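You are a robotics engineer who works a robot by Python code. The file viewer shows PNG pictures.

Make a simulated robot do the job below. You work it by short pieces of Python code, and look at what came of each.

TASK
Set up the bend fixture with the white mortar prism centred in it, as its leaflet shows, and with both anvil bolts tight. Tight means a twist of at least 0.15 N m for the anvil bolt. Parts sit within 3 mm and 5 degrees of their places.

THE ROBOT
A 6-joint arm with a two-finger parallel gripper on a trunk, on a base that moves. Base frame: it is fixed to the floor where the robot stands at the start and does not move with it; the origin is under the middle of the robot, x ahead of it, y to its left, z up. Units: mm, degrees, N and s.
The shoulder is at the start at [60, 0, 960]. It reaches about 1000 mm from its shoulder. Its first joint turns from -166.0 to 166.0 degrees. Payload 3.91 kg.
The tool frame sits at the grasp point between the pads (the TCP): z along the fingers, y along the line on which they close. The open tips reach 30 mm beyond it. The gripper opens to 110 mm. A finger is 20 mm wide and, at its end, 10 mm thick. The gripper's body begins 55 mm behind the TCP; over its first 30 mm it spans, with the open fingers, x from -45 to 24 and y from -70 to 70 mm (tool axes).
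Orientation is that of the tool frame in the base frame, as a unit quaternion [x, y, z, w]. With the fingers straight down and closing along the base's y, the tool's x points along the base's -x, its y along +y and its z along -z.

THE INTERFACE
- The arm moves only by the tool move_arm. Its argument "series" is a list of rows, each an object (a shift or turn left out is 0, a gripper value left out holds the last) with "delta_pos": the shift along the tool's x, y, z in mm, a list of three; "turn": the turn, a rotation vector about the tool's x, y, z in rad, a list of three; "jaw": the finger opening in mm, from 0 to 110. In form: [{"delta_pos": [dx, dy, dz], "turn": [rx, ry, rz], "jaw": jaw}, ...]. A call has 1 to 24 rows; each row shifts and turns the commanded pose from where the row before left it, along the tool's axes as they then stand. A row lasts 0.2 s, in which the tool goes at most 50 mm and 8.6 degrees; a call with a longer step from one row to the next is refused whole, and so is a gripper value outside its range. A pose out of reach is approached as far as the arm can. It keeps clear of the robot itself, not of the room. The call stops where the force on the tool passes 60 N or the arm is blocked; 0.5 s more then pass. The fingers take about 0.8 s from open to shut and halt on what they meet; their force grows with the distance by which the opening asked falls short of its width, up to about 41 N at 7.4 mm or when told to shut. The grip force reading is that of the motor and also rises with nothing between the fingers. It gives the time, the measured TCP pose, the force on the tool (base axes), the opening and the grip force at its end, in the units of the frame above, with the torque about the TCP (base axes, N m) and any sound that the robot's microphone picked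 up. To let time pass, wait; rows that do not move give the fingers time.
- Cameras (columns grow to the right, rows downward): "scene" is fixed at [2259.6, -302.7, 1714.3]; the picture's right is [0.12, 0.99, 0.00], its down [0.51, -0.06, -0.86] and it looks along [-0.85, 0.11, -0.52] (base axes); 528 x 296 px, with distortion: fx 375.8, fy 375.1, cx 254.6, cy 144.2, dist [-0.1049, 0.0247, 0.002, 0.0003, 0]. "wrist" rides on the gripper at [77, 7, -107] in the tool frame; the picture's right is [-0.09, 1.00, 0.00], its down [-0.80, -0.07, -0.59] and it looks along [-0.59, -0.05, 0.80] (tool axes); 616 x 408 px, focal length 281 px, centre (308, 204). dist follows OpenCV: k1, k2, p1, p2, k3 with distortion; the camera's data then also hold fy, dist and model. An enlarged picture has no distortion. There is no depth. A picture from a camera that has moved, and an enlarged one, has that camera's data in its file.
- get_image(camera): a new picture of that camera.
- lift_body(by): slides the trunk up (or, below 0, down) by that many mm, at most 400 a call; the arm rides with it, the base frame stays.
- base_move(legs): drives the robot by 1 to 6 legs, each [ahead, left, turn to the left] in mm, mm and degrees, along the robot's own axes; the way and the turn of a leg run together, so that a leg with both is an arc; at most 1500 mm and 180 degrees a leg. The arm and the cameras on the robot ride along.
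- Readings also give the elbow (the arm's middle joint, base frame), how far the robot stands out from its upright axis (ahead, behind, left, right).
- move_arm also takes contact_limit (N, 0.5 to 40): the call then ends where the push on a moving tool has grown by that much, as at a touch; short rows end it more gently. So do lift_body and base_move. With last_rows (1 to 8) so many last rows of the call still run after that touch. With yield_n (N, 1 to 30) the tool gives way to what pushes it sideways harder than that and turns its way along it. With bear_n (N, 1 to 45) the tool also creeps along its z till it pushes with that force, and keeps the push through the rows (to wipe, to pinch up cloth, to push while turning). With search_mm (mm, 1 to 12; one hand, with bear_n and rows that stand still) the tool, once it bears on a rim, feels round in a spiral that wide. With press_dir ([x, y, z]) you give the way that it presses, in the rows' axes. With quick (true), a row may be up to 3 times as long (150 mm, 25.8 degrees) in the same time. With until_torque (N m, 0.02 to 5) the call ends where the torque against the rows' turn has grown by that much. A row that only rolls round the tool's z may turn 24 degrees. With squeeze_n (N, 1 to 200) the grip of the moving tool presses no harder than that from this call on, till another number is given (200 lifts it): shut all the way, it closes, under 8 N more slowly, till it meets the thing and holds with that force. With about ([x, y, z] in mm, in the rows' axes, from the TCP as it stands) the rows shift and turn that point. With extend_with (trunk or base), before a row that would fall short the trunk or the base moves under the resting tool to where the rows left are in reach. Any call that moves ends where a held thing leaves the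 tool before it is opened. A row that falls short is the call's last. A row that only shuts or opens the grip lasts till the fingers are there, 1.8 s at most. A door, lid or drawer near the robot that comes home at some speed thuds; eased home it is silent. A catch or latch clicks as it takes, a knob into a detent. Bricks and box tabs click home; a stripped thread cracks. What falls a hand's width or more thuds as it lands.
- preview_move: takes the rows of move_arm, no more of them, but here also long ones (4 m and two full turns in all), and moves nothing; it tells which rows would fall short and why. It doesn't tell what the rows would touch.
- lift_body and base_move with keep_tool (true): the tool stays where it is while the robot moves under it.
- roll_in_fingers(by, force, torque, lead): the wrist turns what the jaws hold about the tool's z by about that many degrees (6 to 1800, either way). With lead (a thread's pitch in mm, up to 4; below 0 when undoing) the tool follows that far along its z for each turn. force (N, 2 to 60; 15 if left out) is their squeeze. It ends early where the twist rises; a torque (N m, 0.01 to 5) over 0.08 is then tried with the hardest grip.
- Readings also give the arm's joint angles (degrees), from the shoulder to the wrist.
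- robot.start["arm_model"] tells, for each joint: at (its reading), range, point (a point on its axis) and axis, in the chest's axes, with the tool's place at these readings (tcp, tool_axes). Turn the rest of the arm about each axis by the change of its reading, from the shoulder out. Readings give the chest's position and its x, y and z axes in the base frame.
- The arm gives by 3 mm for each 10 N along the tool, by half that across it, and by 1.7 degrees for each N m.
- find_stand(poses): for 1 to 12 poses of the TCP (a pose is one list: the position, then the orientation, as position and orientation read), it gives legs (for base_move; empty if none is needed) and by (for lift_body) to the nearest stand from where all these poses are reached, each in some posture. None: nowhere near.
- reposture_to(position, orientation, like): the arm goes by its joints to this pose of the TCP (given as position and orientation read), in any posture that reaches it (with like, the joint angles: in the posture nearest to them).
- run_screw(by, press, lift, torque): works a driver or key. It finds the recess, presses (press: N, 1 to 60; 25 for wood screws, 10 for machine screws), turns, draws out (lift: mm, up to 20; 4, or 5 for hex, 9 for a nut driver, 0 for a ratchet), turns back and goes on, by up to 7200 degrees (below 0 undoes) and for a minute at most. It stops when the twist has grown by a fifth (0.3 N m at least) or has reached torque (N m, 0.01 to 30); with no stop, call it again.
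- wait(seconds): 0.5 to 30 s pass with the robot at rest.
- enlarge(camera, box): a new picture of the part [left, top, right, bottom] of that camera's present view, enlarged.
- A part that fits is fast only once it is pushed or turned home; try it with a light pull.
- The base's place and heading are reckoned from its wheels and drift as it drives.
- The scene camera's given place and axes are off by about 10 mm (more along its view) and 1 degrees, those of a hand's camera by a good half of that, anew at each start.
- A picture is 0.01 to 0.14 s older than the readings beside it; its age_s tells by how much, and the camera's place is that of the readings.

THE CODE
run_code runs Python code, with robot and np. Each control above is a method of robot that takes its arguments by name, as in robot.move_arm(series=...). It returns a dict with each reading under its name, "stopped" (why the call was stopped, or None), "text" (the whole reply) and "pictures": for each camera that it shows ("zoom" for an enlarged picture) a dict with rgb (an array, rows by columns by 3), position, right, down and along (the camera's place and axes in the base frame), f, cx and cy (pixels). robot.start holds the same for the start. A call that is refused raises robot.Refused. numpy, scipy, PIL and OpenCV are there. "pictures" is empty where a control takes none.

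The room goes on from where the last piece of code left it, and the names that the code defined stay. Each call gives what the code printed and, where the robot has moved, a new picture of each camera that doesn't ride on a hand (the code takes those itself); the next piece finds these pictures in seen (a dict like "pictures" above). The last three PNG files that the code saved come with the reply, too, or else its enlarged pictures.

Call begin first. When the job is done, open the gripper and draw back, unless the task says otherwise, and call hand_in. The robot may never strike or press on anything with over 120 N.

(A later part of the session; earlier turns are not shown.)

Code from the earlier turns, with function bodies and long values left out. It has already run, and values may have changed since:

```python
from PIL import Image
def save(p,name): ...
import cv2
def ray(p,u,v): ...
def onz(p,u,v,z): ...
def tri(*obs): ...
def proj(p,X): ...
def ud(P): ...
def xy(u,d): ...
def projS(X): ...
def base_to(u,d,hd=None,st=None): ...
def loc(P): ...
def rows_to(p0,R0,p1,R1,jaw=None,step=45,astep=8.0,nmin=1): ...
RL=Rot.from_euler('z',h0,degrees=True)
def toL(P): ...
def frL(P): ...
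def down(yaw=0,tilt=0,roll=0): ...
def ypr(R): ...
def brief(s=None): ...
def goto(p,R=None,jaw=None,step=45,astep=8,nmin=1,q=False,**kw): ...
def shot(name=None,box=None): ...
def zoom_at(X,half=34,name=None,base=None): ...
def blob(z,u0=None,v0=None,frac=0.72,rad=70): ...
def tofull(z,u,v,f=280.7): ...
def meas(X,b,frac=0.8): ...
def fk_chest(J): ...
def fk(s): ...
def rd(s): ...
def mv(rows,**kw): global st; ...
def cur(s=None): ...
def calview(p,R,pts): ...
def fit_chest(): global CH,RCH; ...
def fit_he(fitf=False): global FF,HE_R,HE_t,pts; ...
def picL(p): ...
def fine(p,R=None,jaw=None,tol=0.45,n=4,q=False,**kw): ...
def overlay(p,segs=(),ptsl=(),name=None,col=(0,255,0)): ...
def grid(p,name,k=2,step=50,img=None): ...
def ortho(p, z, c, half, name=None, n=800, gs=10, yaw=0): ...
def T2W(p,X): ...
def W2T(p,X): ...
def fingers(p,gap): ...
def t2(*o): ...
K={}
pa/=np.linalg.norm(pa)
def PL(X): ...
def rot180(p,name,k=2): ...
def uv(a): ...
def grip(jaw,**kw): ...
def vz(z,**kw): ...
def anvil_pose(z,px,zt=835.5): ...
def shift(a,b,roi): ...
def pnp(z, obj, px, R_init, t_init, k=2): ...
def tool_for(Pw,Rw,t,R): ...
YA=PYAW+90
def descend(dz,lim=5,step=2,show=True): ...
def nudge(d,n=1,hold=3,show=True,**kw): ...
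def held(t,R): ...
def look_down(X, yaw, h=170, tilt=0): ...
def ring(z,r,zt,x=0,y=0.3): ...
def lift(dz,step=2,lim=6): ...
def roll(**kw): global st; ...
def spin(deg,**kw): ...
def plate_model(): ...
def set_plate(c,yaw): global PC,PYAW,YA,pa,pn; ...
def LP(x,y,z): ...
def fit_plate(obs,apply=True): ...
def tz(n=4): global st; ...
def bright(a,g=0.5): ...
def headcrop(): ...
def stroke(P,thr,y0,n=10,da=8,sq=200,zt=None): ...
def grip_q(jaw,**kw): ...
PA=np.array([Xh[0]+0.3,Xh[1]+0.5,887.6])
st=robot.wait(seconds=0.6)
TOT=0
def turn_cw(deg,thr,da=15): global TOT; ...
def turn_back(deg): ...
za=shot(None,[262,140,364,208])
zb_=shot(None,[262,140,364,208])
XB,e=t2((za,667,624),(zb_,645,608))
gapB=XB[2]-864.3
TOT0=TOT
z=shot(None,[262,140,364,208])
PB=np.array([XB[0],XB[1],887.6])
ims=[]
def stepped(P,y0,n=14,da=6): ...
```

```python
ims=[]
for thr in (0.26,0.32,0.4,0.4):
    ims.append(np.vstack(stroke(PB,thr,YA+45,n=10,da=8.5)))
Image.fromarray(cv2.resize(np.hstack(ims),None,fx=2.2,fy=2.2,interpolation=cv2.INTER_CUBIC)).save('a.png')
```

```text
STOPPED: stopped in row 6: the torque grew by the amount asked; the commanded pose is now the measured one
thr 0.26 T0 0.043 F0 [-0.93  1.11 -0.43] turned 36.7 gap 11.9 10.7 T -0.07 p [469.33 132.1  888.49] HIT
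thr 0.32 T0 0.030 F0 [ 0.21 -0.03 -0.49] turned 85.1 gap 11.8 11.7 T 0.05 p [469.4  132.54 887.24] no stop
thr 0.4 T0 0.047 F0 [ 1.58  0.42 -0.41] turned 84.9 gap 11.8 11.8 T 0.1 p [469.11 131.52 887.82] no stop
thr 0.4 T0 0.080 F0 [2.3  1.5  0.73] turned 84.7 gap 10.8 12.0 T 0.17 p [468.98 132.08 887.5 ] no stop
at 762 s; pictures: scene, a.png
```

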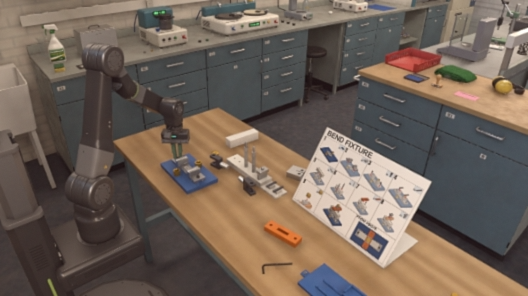

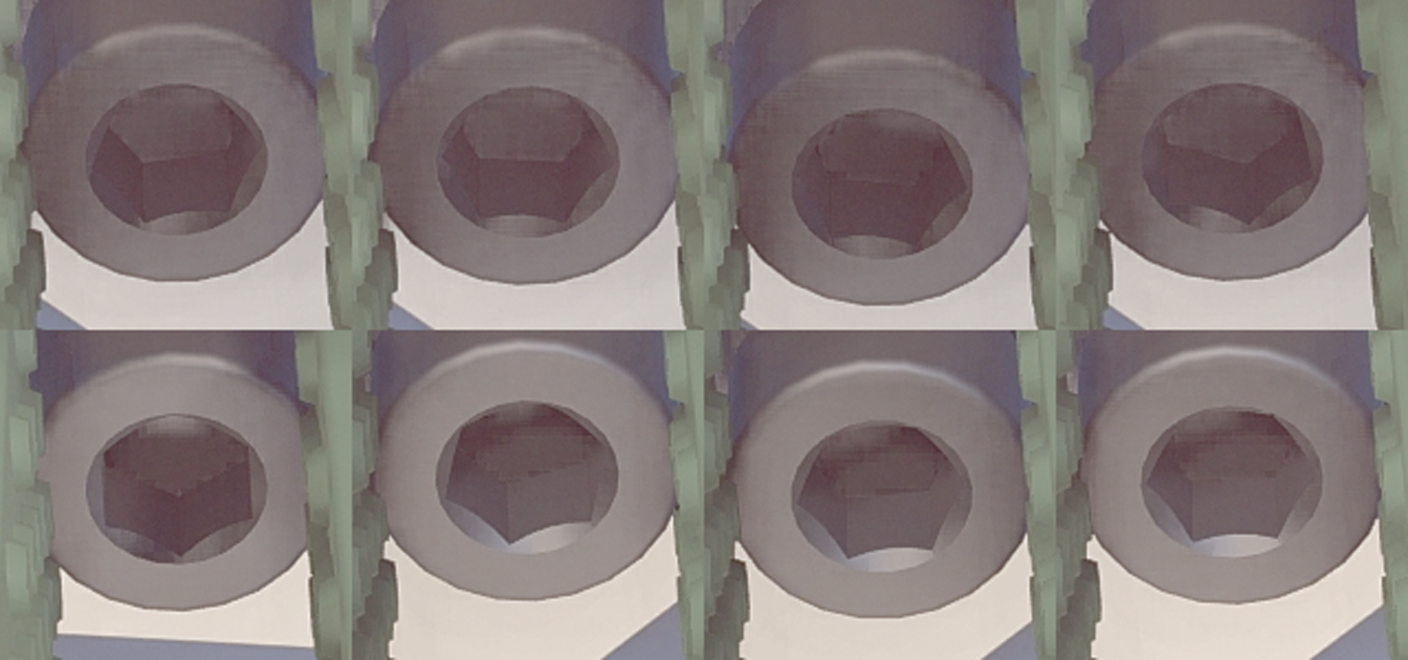

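```python
ims=[]
for thr in (0.4,0.4,0.4):
    ims.append(np.vstack(stroke(PB,thr,YA+45,n=7,da=12)))
Image.fromarray(cv2.resize(np.hstack(ims),None,fx=2.2,fy=2.2,interpolation=cv2.INTER_CUBIC)).save('b.png')
grip_q(20);stepped(PB,YA+50,n=9,da=4)
```

```text
thr 0.4 T0 0.093 F0 [-0.33  0.04  0.97] turned 83.8 gap 10.6 11.7 T 0.22 p [469.19 133.62 888.04] no stop
thr 0.4 T0 0.090 F0 [1.96 0.91 0.28] turned 84.0 gap 10.3 12.1 T 0.22 p [469.08 133.15 888.55] no stop
thr 0.4 T0 0.087 F0 [ 1.85 -1.25 -0.48] turned 83.9 gap 11.5 11.9 T 0.15 p [468.63 133.13 887.42] no stop
-0.07
0 0.09 0.015 yaw 133.7 10.4 [-1.85  2.49  1.95] [469.4  132.56 887.68]
1 0.25 0.125 yaw 129.7 10.4 [-2.11  2.65  2.09] [469.71 132.   887.85]
2 0.33 0.16 yaw 126.0 10.7 [-1.79 -1.03  1.53] [469.65 132.48 887.64]
3 0.35 0.14 yaw 121.9 10.8 [0.01 0.85 1.41] [469.76 132.53 888.37]
4 0.25 0.16 yaw 117.8 11.1 [-2.66  3.33  1.98] [469.59 131.62 887.94]
5 0.18 0.195 yaw 113.9 11.2 [-0.33  0.31  1.85] [469.59 131.62 887.94]
6 0.28 0.19 yaw 109.9 11.8 [-2.37 -1.36  1.17] [470.13 132.2  888.28]
7 0.24 0.145 yaw 105.7 11.9 [-2.16 -1.57 -0.15] [469.53 132.61 888.41]
8 0.2 0.135 yaw 101.9 12.1 [-2.94 -1.02  0.11] [469.38 132.33 888.24]
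at 811 s; pictures: scene, b.png, a.png
```

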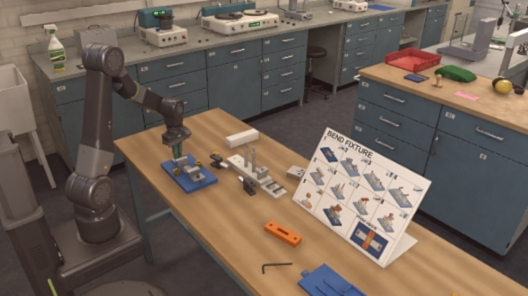

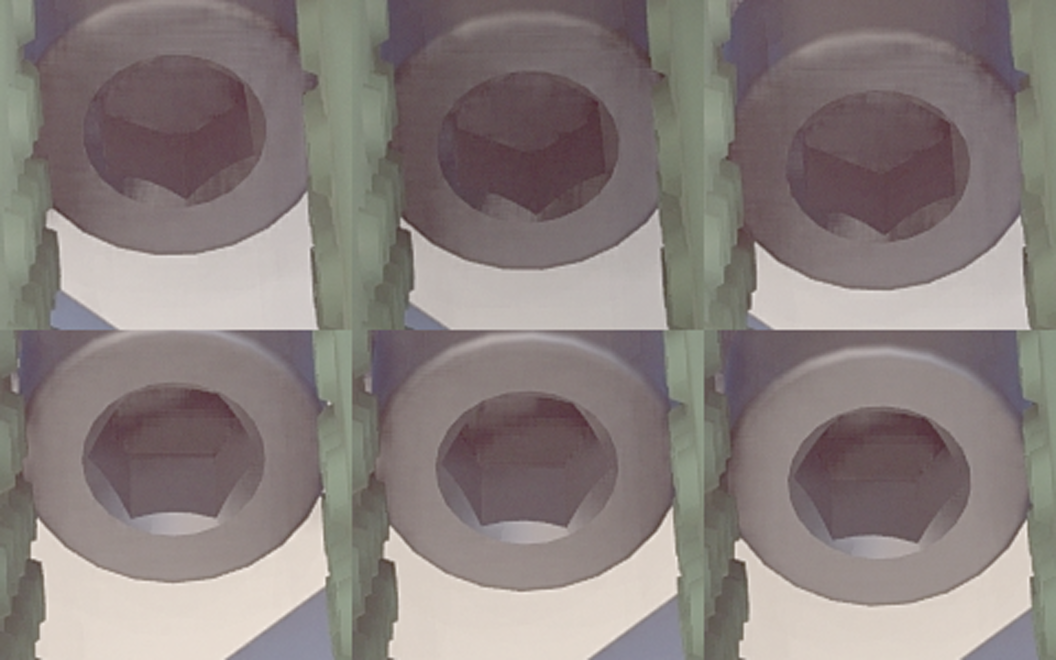

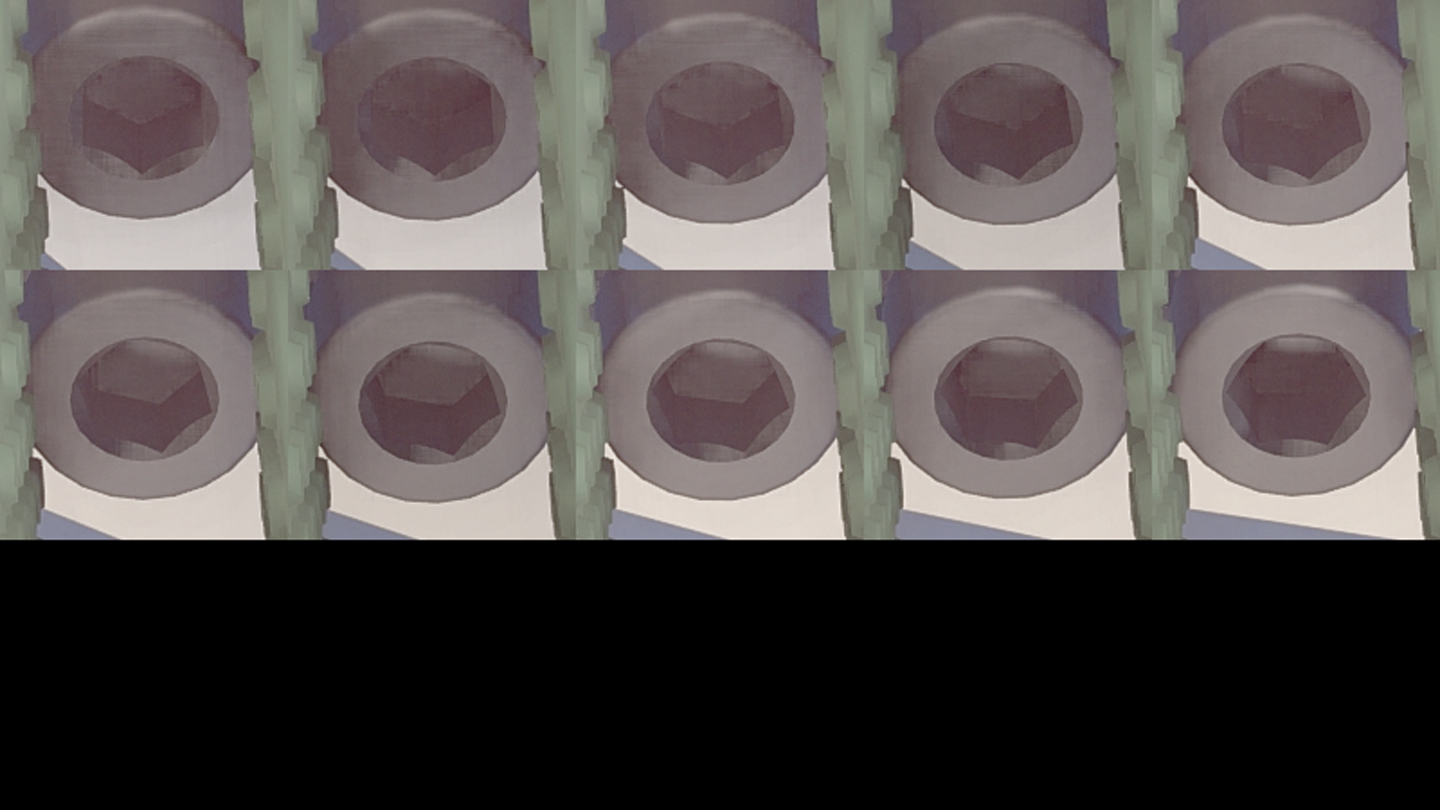

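```python
grip_q(21);lift(35,7,5);vz(940)
goto([PA[0],PA[1],935],down(YA+52));goto([PA[0],PA[1],905],down(YA+52),step=10);fine([PA[0],PA[1],900],down(YA+52))
z=shot(None,[262,130,364,198]);grid(z,'b.png',img=overlay(z,[ring(z,6.5,z['tcp'][2]-864.2)]))
```

```text
t 815.0 p [469.28 132.24 922.36] ypr [101.36   0.02  -0.18] F [0.86 0.08 0.3 ] T [-0.04 -0.02  0.  ] gap 20.8 gf 0.0 J [-26.9, 26.5, 0.0, 96.8, -0.1, 56.5, -74.2] stop None 
t 815.7 p [469.24 132.2  939.95] ypr [101.45   0.02  -0.18] F [-0.55 -0.14 -0.7 ] T [-0.03  0.01 -0.01] gap 20.8 gf 0.2 J [-26.9, 24.9, 0.0, 95.6, -0.1, 59.3, -74.3] stop None 
t 817.3 p [461.53 -36.2  936.45] ypr [139.9   -0.03   0.02] F [ 0.6  -0.35 -0.2 ] T [ 0.02 -0.04 -0.02] gap 20.8 gf 0.1 J [-4.2, 22.2, 0.0, 100.2, 0.0, 57.6, -135.5] stop None 
t 818.5 p [461.63 -40.6  901.61] ypr [139.26  -0.05   0.15] F [-0.5  -0.06  0.4 ] T [-0.02 -0.02  0.03] gap 20.8 gf 0.0 J [-3.6, 25.8, 0.0, 102.4, -0.1, 51.9, -135.4] stop None 
t 820.7 p [461.46 -38.28 899.53] ypr [139.82   0.31   0.23] F [ 0.49 -0.75 -0.2 ] T [0.   0.   0.01] gap 20.8 gf 0.0 J [-4.1, 25.9, 0.0, 102.8, -0.5, 51.2, -135.2] stop None
at 821 s; pictures: scene, b.png
```

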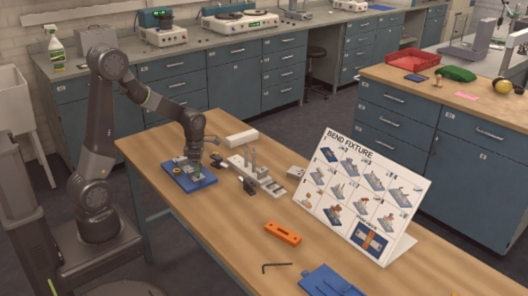

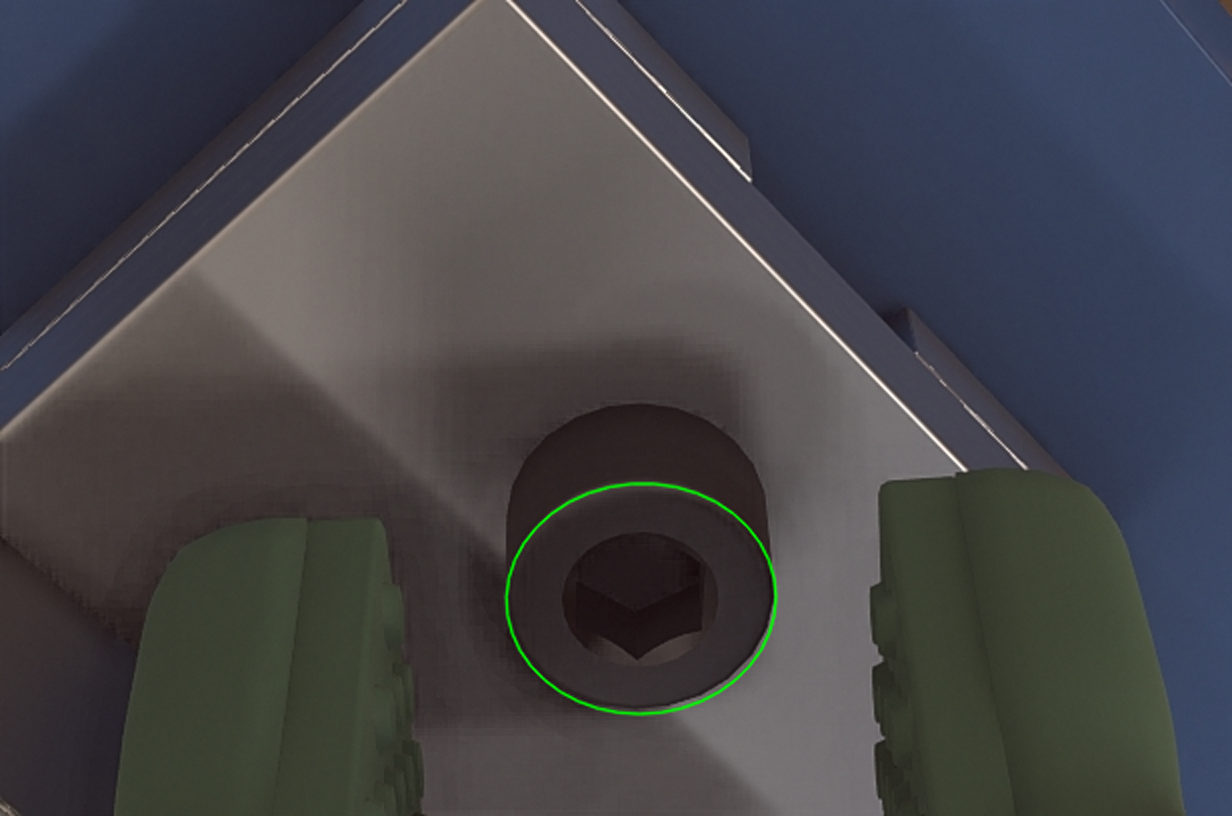

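```python
goto(PA+[0,0,1],down(YA+52),step=3,contact_limit=4)
stepped(PA,YA+52,n=9,da=4)
```

```text
t 821.8 p [462.05 -40.57 888.95] ypr [139.74  -0.25  -0.2 ] F [ 0.73 -0.54  0.2 ] T [ 0.01 -0.02  0.01] gap 20.8 gf 0.0 J [-3.4, 27.2, 0.0, 103.0, 0.4, 49.8, -136.4] stop None 
0.023333333333333334
0 0.12 0.1 yaw 135.4 11.1 [-4.04 -2.84  1.59] [462.05 -39.03 886.38]
1 0.17 0.055 yaw 131.5 11.1 [ 0.25 -1.96  1.39] [462.08 -39.03 886.91]
2 0.17 0.07 yaw 127.6 11.2 [ 0.35 -2.26  1.86] [461.41 -38.66 886.58]
3 0.18 0.07 yaw 123.5 11.2 [-0.25 -2.13  1.82] [461.6  -39.19 886.75]
4 0.17 0.12 yaw 119.6 11.7 [-1.61 -1.04  0.51] [461.73 -39.06 886.91]
5 0.21 0.155 yaw 115.6 11.6 [-0.35 -2.4   1.2 ] [462.17 -39.3  886.73]
6 0.24 0.12 yaw 111.8 11.6 [-2.7   0.49  0.11] [461.83 -39.2  886.47]
7 0.22 0.135 yaw 108.0 12.0 [-1.35  1.64  0.11] [462.15 -39.59 886.8 ]
8 0.19 0.1 yaw 103.8 12.1 [-2.38 -0.56 -0.21] [461.66 -39.76 886.65]
at 835 s; pictures: scene, a.png
```

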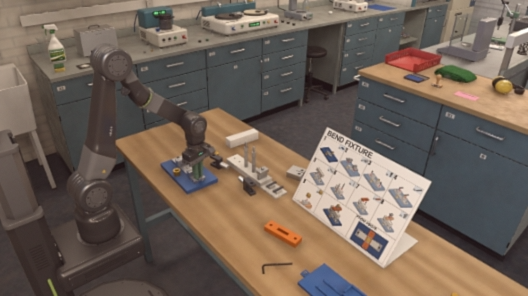

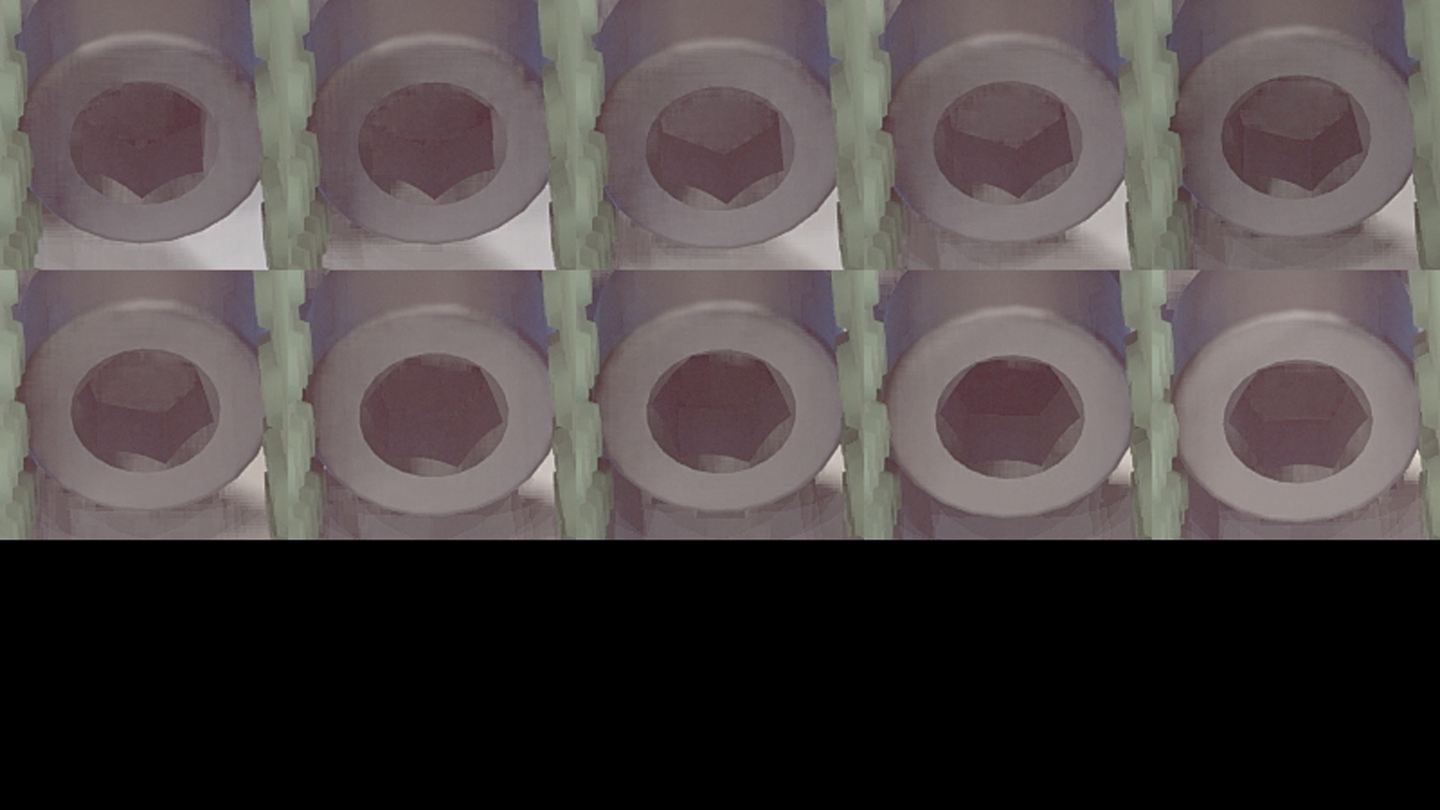

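```python
grip_q(20);stepped(PA+[0,0,0.9],YA+52,n=9,da=4)
```

```text
-0.08666666666666667
0 -0.03 -0.04 yaw 135.7 10.5 [-0.84 -1.99 -0.25] [462.18 -39.17 888.27]
1 0.17 0.15 yaw 131.6 10.4 [-0.51 -2.09  0.09] [461.98 -38.77 888.36]
2 0.23 0.155 yaw 127.9 10.5 [-0.98 -1.86  0.19] [461.79 -38.37 888.44]
3 0.23 0.145 yaw 123.9 10.6 [ 0.74 -2.29 -0.11] [461.33 -38.4  888.55]
4 0.27 0.19 yaw 120.0 11.3 [-0.33 -2.32  1.83] [461.42 -38.66 888.37]
5 0.28 0.16 yaw 116.2 11.8 [-2.36 -1.39  1.54] [461.71 -39.33 888.11]
6 0.27 0.135 yaw 111.8 11.6 [-2.11 -0.24  0.93] [462.35 -39.99 888.52]
7 0.26 0.155 yaw 107.7 11.6 [-0.32 -3.15  0.05] [461.53 -38.93 888.46]
8 0.17 0.15 yaw 104.0 11.9 [-1.85 -3.9   0.32] [461.69 -38.5  888.55]
at 852 s; pictures: scene, a.png
```

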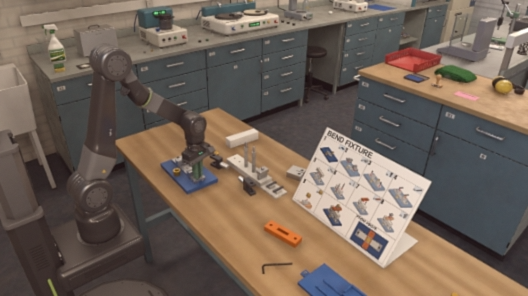

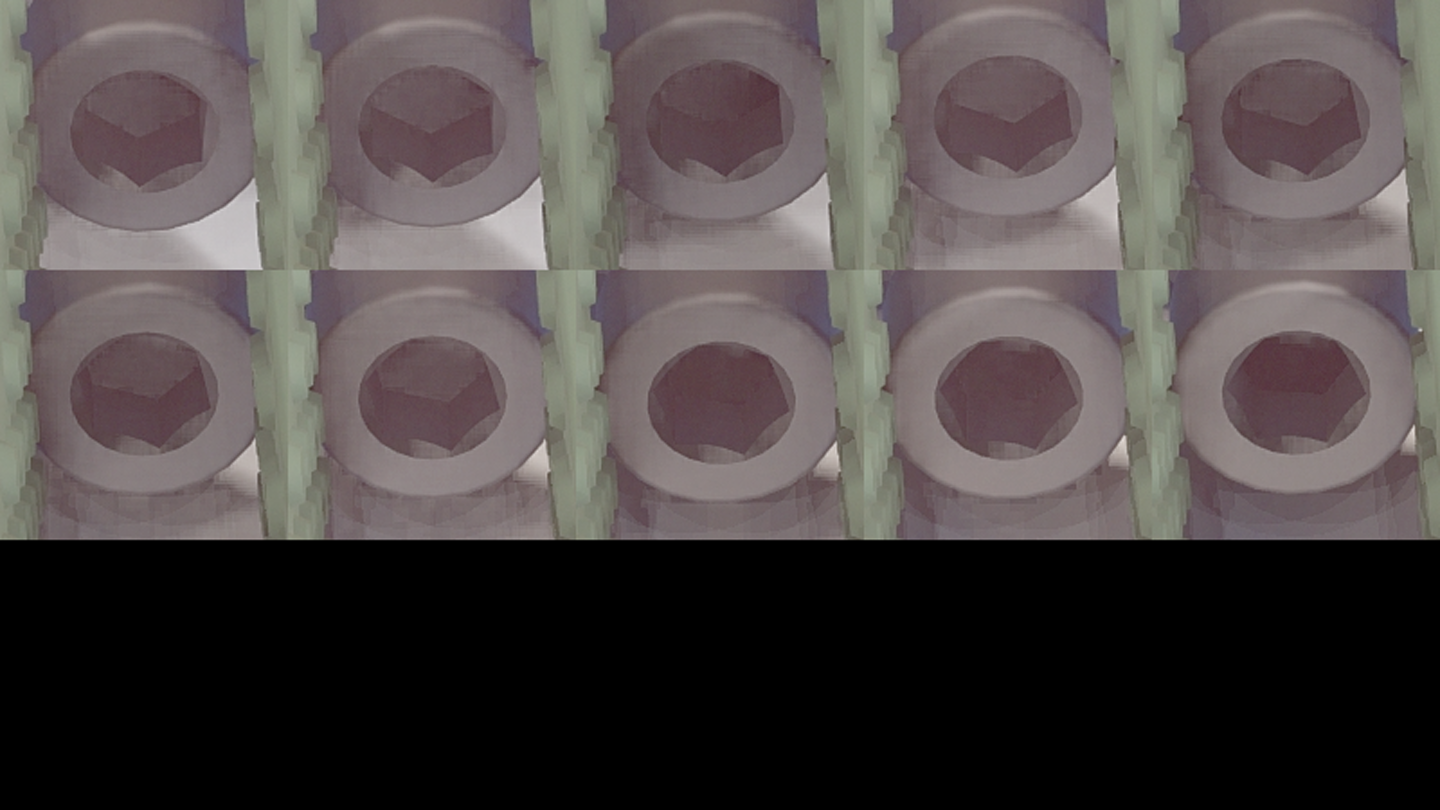

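```python
grip_q(21);lift(35,7,5);vz(1030)
goto([560,-200,1035],down(89),jaw=64);goto([667,-243,1030],down(89))
goto([667,-243,930],down(89),step=15,contact_limit=4);fine([667,-243,925],down(89))
Rr1=shot(None,[220,50,400,220]);grid(Rr1,'a.png',img=overlay(Rr1,[],[K[n] for n in('r1a','r1b','r2a','r2b')]))
goto([667,-243,900],down(89),step=10,contact_limit=4);fine([667,-243,895],down(89))
Rr2=shot(None,[220,80,400,220]);grid(Rr2,'b.png',img=overlay(Rr2,[],[K[n] for n in('r1a','r1b','r2a','r2b')]))
```

```text
t 855.7 p [462.85 -37.78 923.8 ] ypr [103.46   0.1   -0.15] F [0.6  0.23 0.  ] T [-0.    0.04  0.  ] gap 20.7 gf 0.0 J [-4.0, 23.5, 0.0, 101.0, -0.1, 55.3, -99.2] stop None 
t 856.8 p [ 463.32  -37.12 1028.39] ypr [103.43   0.11  -0.14] F [ 0.29 -0.29 -0.9 ] T [0.03 0.01 0.02] gap 20.7 gf 0.0 J [-4.1, 15.3, 0.0, 91.9, -0.1, 72.6, -99.1] stop None 
t 858.8 p [ 560.19 -198.86 1035.7 ] ypr [89.3  -0.06  0.24] F [-0.43  0.25  0.7 ] T [-0.02  0.    0.  ] gap 63.7 gf 0.2 J [14.9, 31.8, 0.0, 68.0, 0.0, 80.4, -104.0] stop None 
t 859.9 p [ 665.06 -244.17 1031.47] ypr [88.7   0.09  0.07] F [-0.86 -0.08  0.1 ] T [-0.02  0.   -0.01] gap 63.7 gf 0.2 J [16.4, 47.7, 0.0, 42.2, -0.1, 90.1, -104.9] stop None 
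t 864.3 p [ 667.76 -243.76  929.96] ypr [89.32  0.11 -0.03] F [ 0.55  0.14 -0.6 ] T [-0.01 -0.02  0.01] gap 63.7 gf 0.1 J [16.3, 51.8, 0.0, 51.2, -0.1, 76.9, -105.4] stop None 
t 866.6 p [ 666.28 -242.97  924.64] ypr [88.8  -0.06  0.23] F [0.24 0.21 0.  ] T [ 0.01  0.01 -0.04] gap 63.7 gf 0.0 J [16.3, 52.0, 0.0, 51.7, 0.0, 76.5, -104.9] stop None 
t 868.0 p [ 666.63 -244.24  902.41] ypr [89.2  -0.09  0.33] F [-0.68  0.63  0.1 ] T [ 0.    0.02 -0.03] gap 63.7 gf 0.0 J [16.4, 53.4, 0.0, 52.8, 0.0, 74.1, -105.4] stop None 
t 870.4 p [ 666.97 -243.52  895.1 ] ypr [89.23  0.08  0.07] F [ 0.14 -0.55  0.6 ] T [-0.01  0.02  0.01] gap 63.7 gf 0.0 J [16.3, 53.7, 0.0, 53.5, -0.1, 72.8, -105.3] stop None
at 870 s; pictures: scene, a.png, b.png
```

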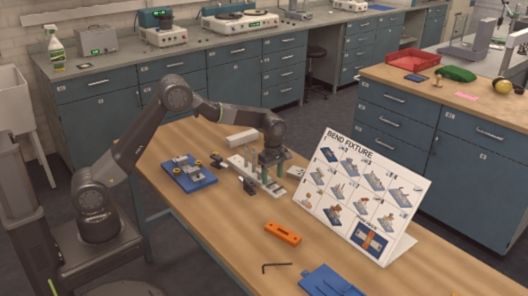

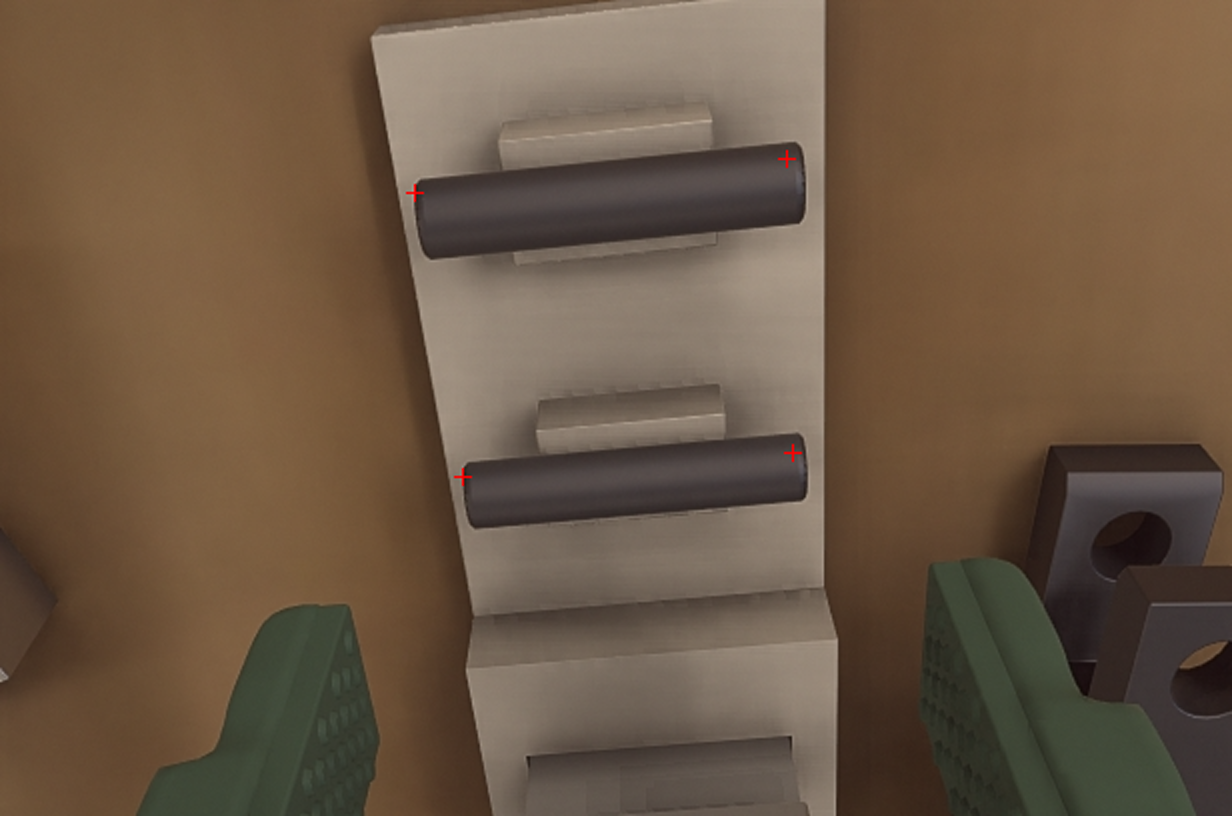

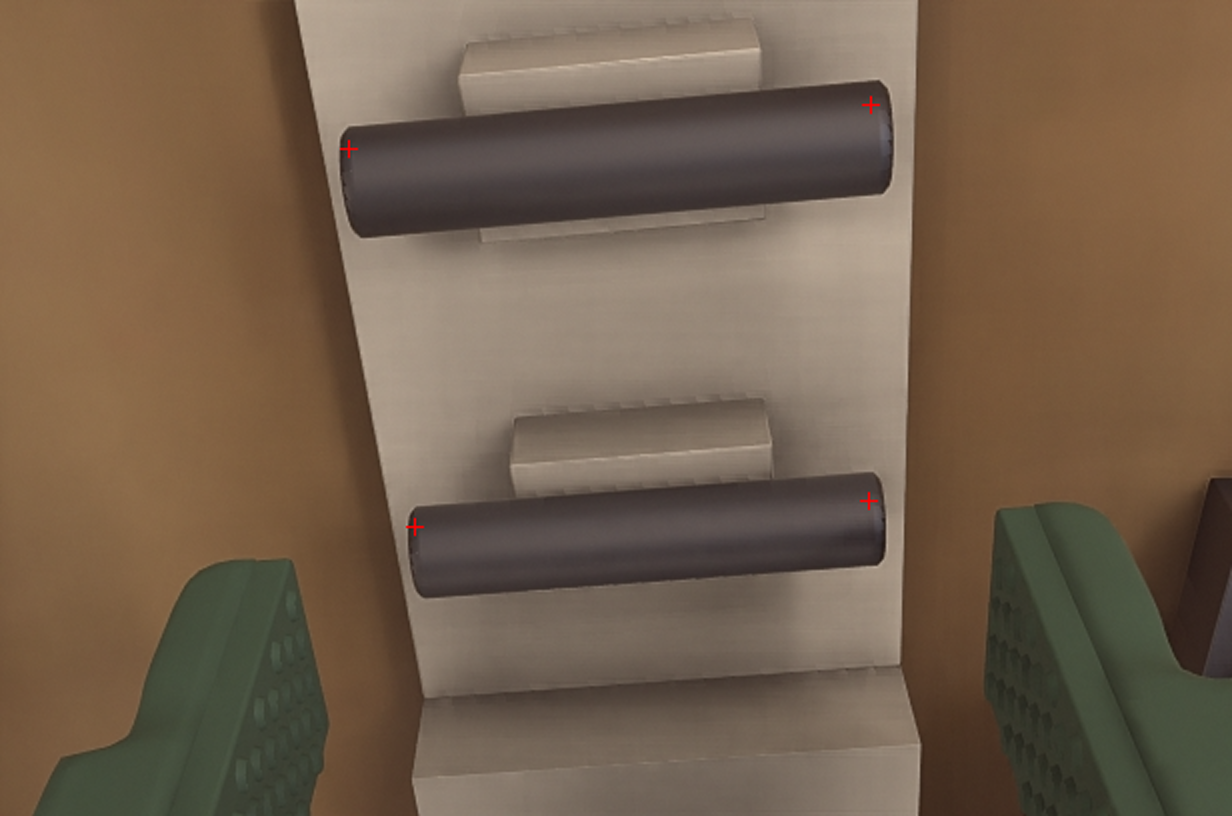

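```python
def oz(z,u,v,zt): return onz(z,u/2-.25,v/2-.25,zt)
for zt in (843,844.5,846):
    a,b=oz(Rr2,414,553,zt),oz(Rr2,881,518,zt);c,d=oz(Rr2,347,183,zt),oz(Rr2,886,137,zt)
    a2,b2_=oz(Rr1,468,496,zt),oz(Rr1,804,467,zt)
    print(zt,(a+b)/2,np.linalg.norm(a-b),np.degrees(np.arctan2(*(a-b)[[1,0]])),(c+d)/2,np.linalg.norm(c-d),(a2+b2_)/2,np.linalg.norm(a2-b2_))
print(t2((Rr1,466,667),(Rr2,412,777)),t2((Rr1,837,637),(Rr2,921,743)),t2((Rr1,473,616),(Rr2,424,698)),t2((Rr1,537,431),(Rr2,511,463)))
```

```text
843 [ 666.68 -239.42  843.  ] 51.06931254594166 -0.5289550913845728 [ 666.33 -280.14  843.  ] 51.04846997487583 [ 666.04 -239.51  843.  ] 50.4888764758332
844.5 [ 666.63 -240.27  844.5 ] 50.577952811099536 -0.5289550913845428 [ 666.29 -280.61  844.5 ] 50.55731077533921 [ 666.   -240.23  844.5 ] 50.080052958684014
846 [ 666.59 -241.13  846.  ] 50.08659307625741 -0.5289550913845772 [ 666.25 -281.08  846.  ] 50.0661515758027 [ 665.96 -240.95  846.  ] 49.67122944153482
(array([ 695.79, -213.61,  849.51]), [0.37, 0.37]) (array([ 636.89, -211.95,  847.94]), [0.23, 0.23]) (array([ 696.24, -212.42,  831.95]), [0.33, 0.33]) (array([ 680.36, -247.06,  838.23]), [0.36, 0.36])
at 870 s; pictures: none, as the robot has not moved
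```

```python
RY=89.5
def pick_roller(c):
    goto([c[0],c[1],873],down(RY),step=5,contact_limit=3);fine([c[0],c[1],870.3],down(RY),tol=0.4)
    grip(0,squeeze_n=20);st_=robot.wait(seconds=0.6)
    g0=shot(None,[220,120,400,240]);zt=cur()[0][2]
    lift(6,1,5);lift(24,3,5)
    g1=shot(None,[220,120,400,240]);print(shift(g0,g1,(170,150,450,260)))
    return g0,g1,zt
g0,g1,zt=pick_roller([666.5,-240.3]);grid(g0,'a.png');grid(g1,'b.png')
```

```text
t 871.9 p [ 665.99 -240.89  873.06] ypr [89.23  0.06  0.16] F [ 0.16 -0.32 -0.2 ] T [0.   0.   0.01] gap 63.7 gf 0.1 J [16.1, 54.9, 0.0, 55.0, -0.1, 70.2, -105.1] stop None 
t 873.9 p [ 666.55 -240.35  870.04] ypr [89.67 -0.1   0.02] F [ 0.29  0.29 -0.1 ] T [-0.03  0.01  0.  ] gap 63.7 gf 0.1 J [16.1, 55.1, 0.0, 55.1, 0.1, 69.8, -105.6] stop None 
t 875.5 p [ 666.21 -240.26  870.04] ypr [89.67 -0.13  0.11] F [ 0.   -0.15  0.12] T [ 0.04 -0.01 -0.03] gap 49.1 gf 18.1 J [16.1, 55.1, 0.0, 55.1, 0.1, 69.9, -105.6] stop None 
t 877.7 p [ 665.64 -240.09  877.34] ypr [89.67 -0.1   0.02] F [-0.17  0.1  -0.5 ] T [ 0.01  0.04 -0.02] gap 49.1 gf 18.1 J [16.1, 54.5, 0.0, 55.0, 0.1, 70.5, -105.6] stop None 
t 879.7 p [ 665.3  -241.16  899.91] ypr [89.67 -0.1   0.02] F [-0.5  -0.06 -0.1 ] T [ 0.03 -0.02  0.  ] gap 49.1 gf 18.4 J [16.2, 53.1, 0.0, 53.8, 0.1, 73.1, -105.7] stop None 
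(56, -2, 0.37)
at 880 s; pictures: scene, a.png, b.png
```

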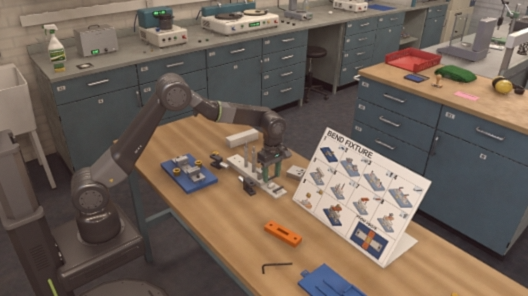

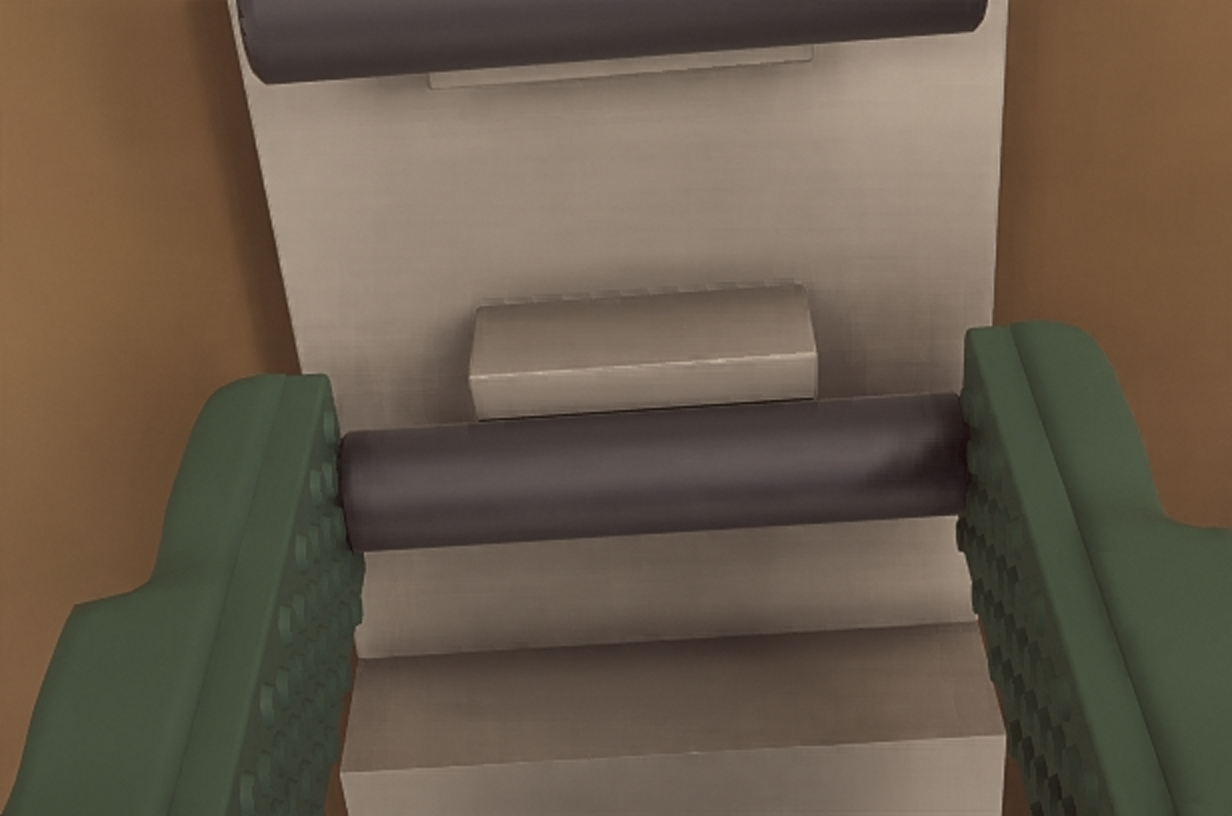

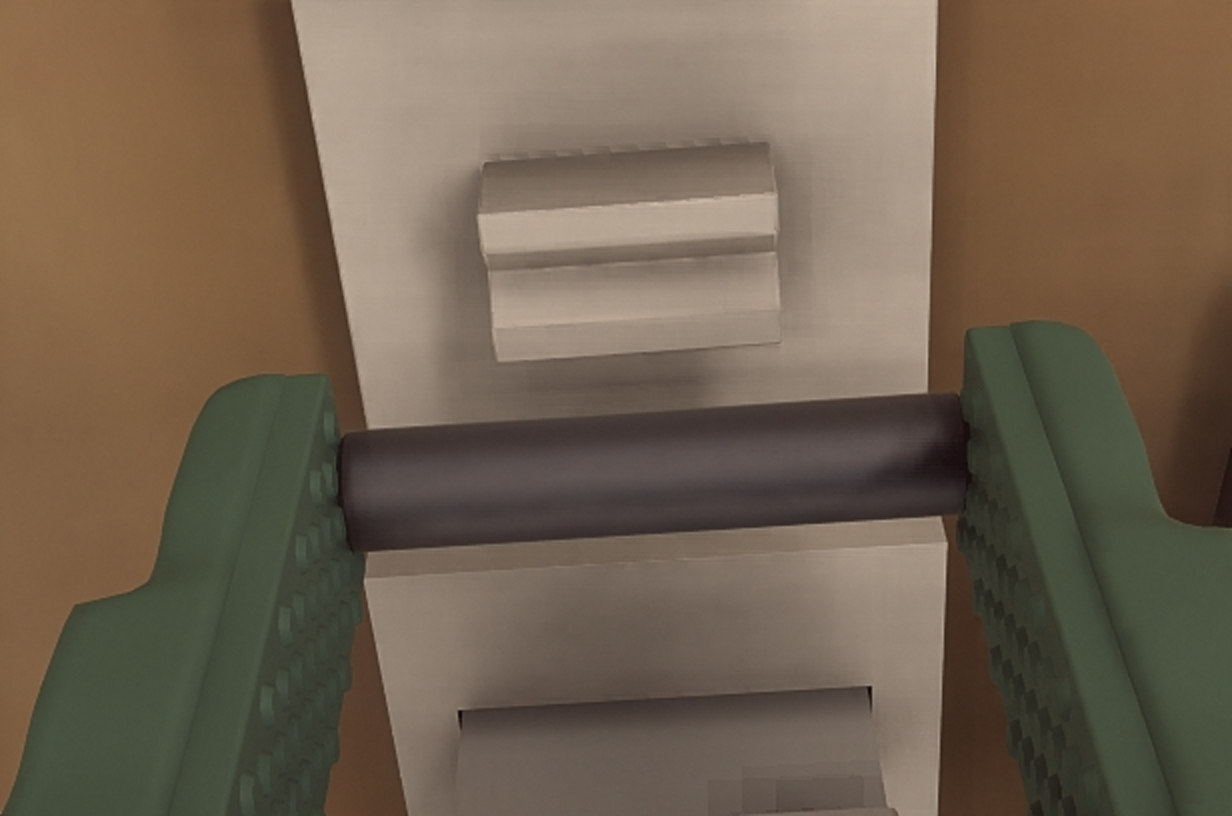

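```python
def tool_plane(z,u,v,zt):
    o,d=ray(z,u/2-.25,v/2-.25);o=W2T(z,o);d=z['Rt'].inv().apply(d);return o+d*(zt-o[2])/d[2]
ra,rb=tool_plane(g1,343,492,zt-844.5),tool_plane(g1,963,453,zt-844.5);print(ra,rb);tR=(ra+rb)/2
vz(1000,step=15);goto([560,-200,1000],down(YA),step=20)
c=LP(0,49.5,0);goto([c[0],c[1],960],down(YA),step=25);goto([c[0],c[1],928],down(YA),step=10);fine([c[0],c[1],925],down(YA))
z=shot(None,[220,90,400,210]);grid(z,'a.png',img=overlay(z,plate_model()))
```

```text
[  0.11 -25.03  25.54] [-0.16 25.29 25.54]
t 881.6 p [ 665.71 -240.1   999.14] ypr [89.69 -0.13  0.11] F [-0.47  0.97 -0.1 ] T [0.01 0.01 0.  ] gap 49.1 gf 18.3 J [16.1, 48.5, 0.0, 45.9, 0.1, 85.7, -105.6] stop None 
t 883.2 p [ 559.34 -198.28 1000.97] ypr [87.77 -0.06 -0.17] F [ 0.19  0.12 -1.3 ] T [0.01 0.01 0.  ] gap 49.1 gf 17.9 J [14.9, 33.1, 0.0, 71.8, 0.1, 74.9, -102.5] stop None 
t 886.8 p [470.85  95.61 959.76] ypr [87.3  -0.04 -0.05] F [ 0.22 -0.01 -0.1 ] T [ 0.01  0.04 -0.01] gap 49.1 gf 18.3 J [-22.2, 22.3, 0.0, 95.4, 0.0, 62.2, -64.9] stop None 
t 888.1 p [467.17  97.98 928.36] ypr [87.8   0.04  0.13] F [ 0.17 -0.1  -0.2 ] T [ 0.02 -0.    0.01] gap 49.1 gf 18.2 J [-22.7, 24.8, 0.0, 98.1, 0.0, 57.2, -64.9] stop None 
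t 890.2 p [466.75  97.02 925.26] ypr [87.8   0.13  0.31] F [ 0.71 -0.76 -0.7 ] T [ 0.   -0.04  0.02] gap 49.1 gf 18.5 J [-22.6, 25.1, 0.0, 98.3, 0.0, 56.9, -65.0] stop None
at 890 s; pictures: scene, a.png
```

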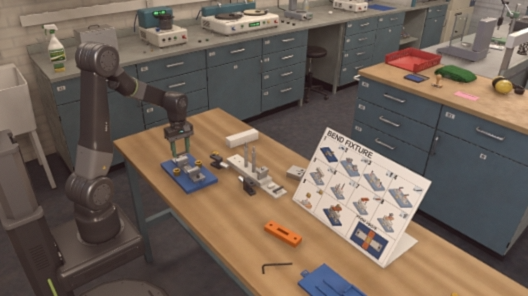

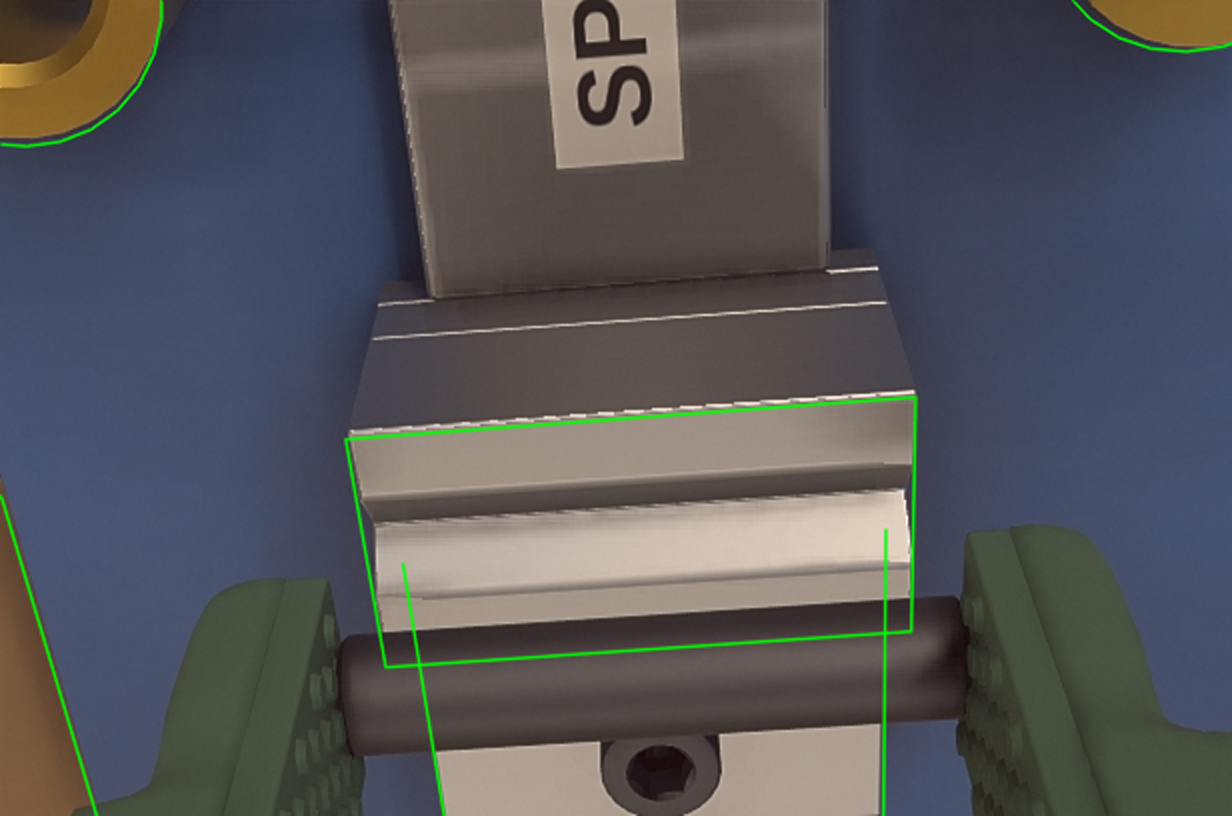

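```python
va,vb=oz(z,377,524,871),oz(z,903,490,871);vc=(va+vb)/2;print(vc,PL(vc),np.degrees(np.arctan2(*(va-vb)[[1,0]])))
ea,eb=oz(z,349,432,876),oz(z,915,392,876);print(PL(ea),PL(eb))
VB=(vc+(ea+eb)/2+12*pa)/2
def place_roller(V):
    t=np.r_[V[:2],0]-down(YA).apply([tR[0],tR[1],0])
    goto(t+[0,0,912],down(YA),step=4);fine(t+[0,0,910],down(YA),tol=0.4)
    descend(4,lim=2,step=0.6);mv([{},{}]);brief()
place_roller(VB)
z=shot(None,[220,120,400,240]);grid(z,'a.png')
```

```text
[466.97  96.94 871.  ] [ -0.19  49.02 871.  ] -2.8408096047354388
[ 24.56  36.87 876.  ] [-24.97  37.06 876.  ]
t 891.3 p [467.04  96.54 911.25] ypr [87.73 -0.31 -0.04] F [-0.33  0.43 -0.2 ] T [-0.03 -0.01  0.03] gap 49.1 gf 17.8 J [-22.4, 26.3, 0.0, 99.4, 0.3, 54.1, -65.3] stop None 
t 893.9 p [467.55  96.91 908.84] ypr [87.74 -0.16 -0.11] F [ 0.63  0.09 -0.1 ] T [ 0.    0.   -0.02] gap 49.1 gf 18.0 J [-22.5, 26.6, 0.0, 99.5, 0.1, 53.7, -65.1] stop None 
t 895.8 p [466.89  97.4  905.33] ypr [87.84 -0.16 -0.11] F [-0.24  0.37 -0.7 ] T [ 0.01 -0.03  0.04] gap 49.1 gf 18.3 J [-22.6, 26.9, 0.0, 99.8, 0.1, 53.1, -65.1] stop None 
t 896.3 p [467.06  96.7  905.33] ypr [87.64 -0.16 -0.11] F [-0.02  0.09 -0.11] T [ 0.01 -0.01 -0.01] gap 49.1 gf 18.7 J [-22.5, 26.9, 0.0, 99.8, 0.1, 53.1, -65.0] stop None
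at 896 s; pictures: scene, a.png
```

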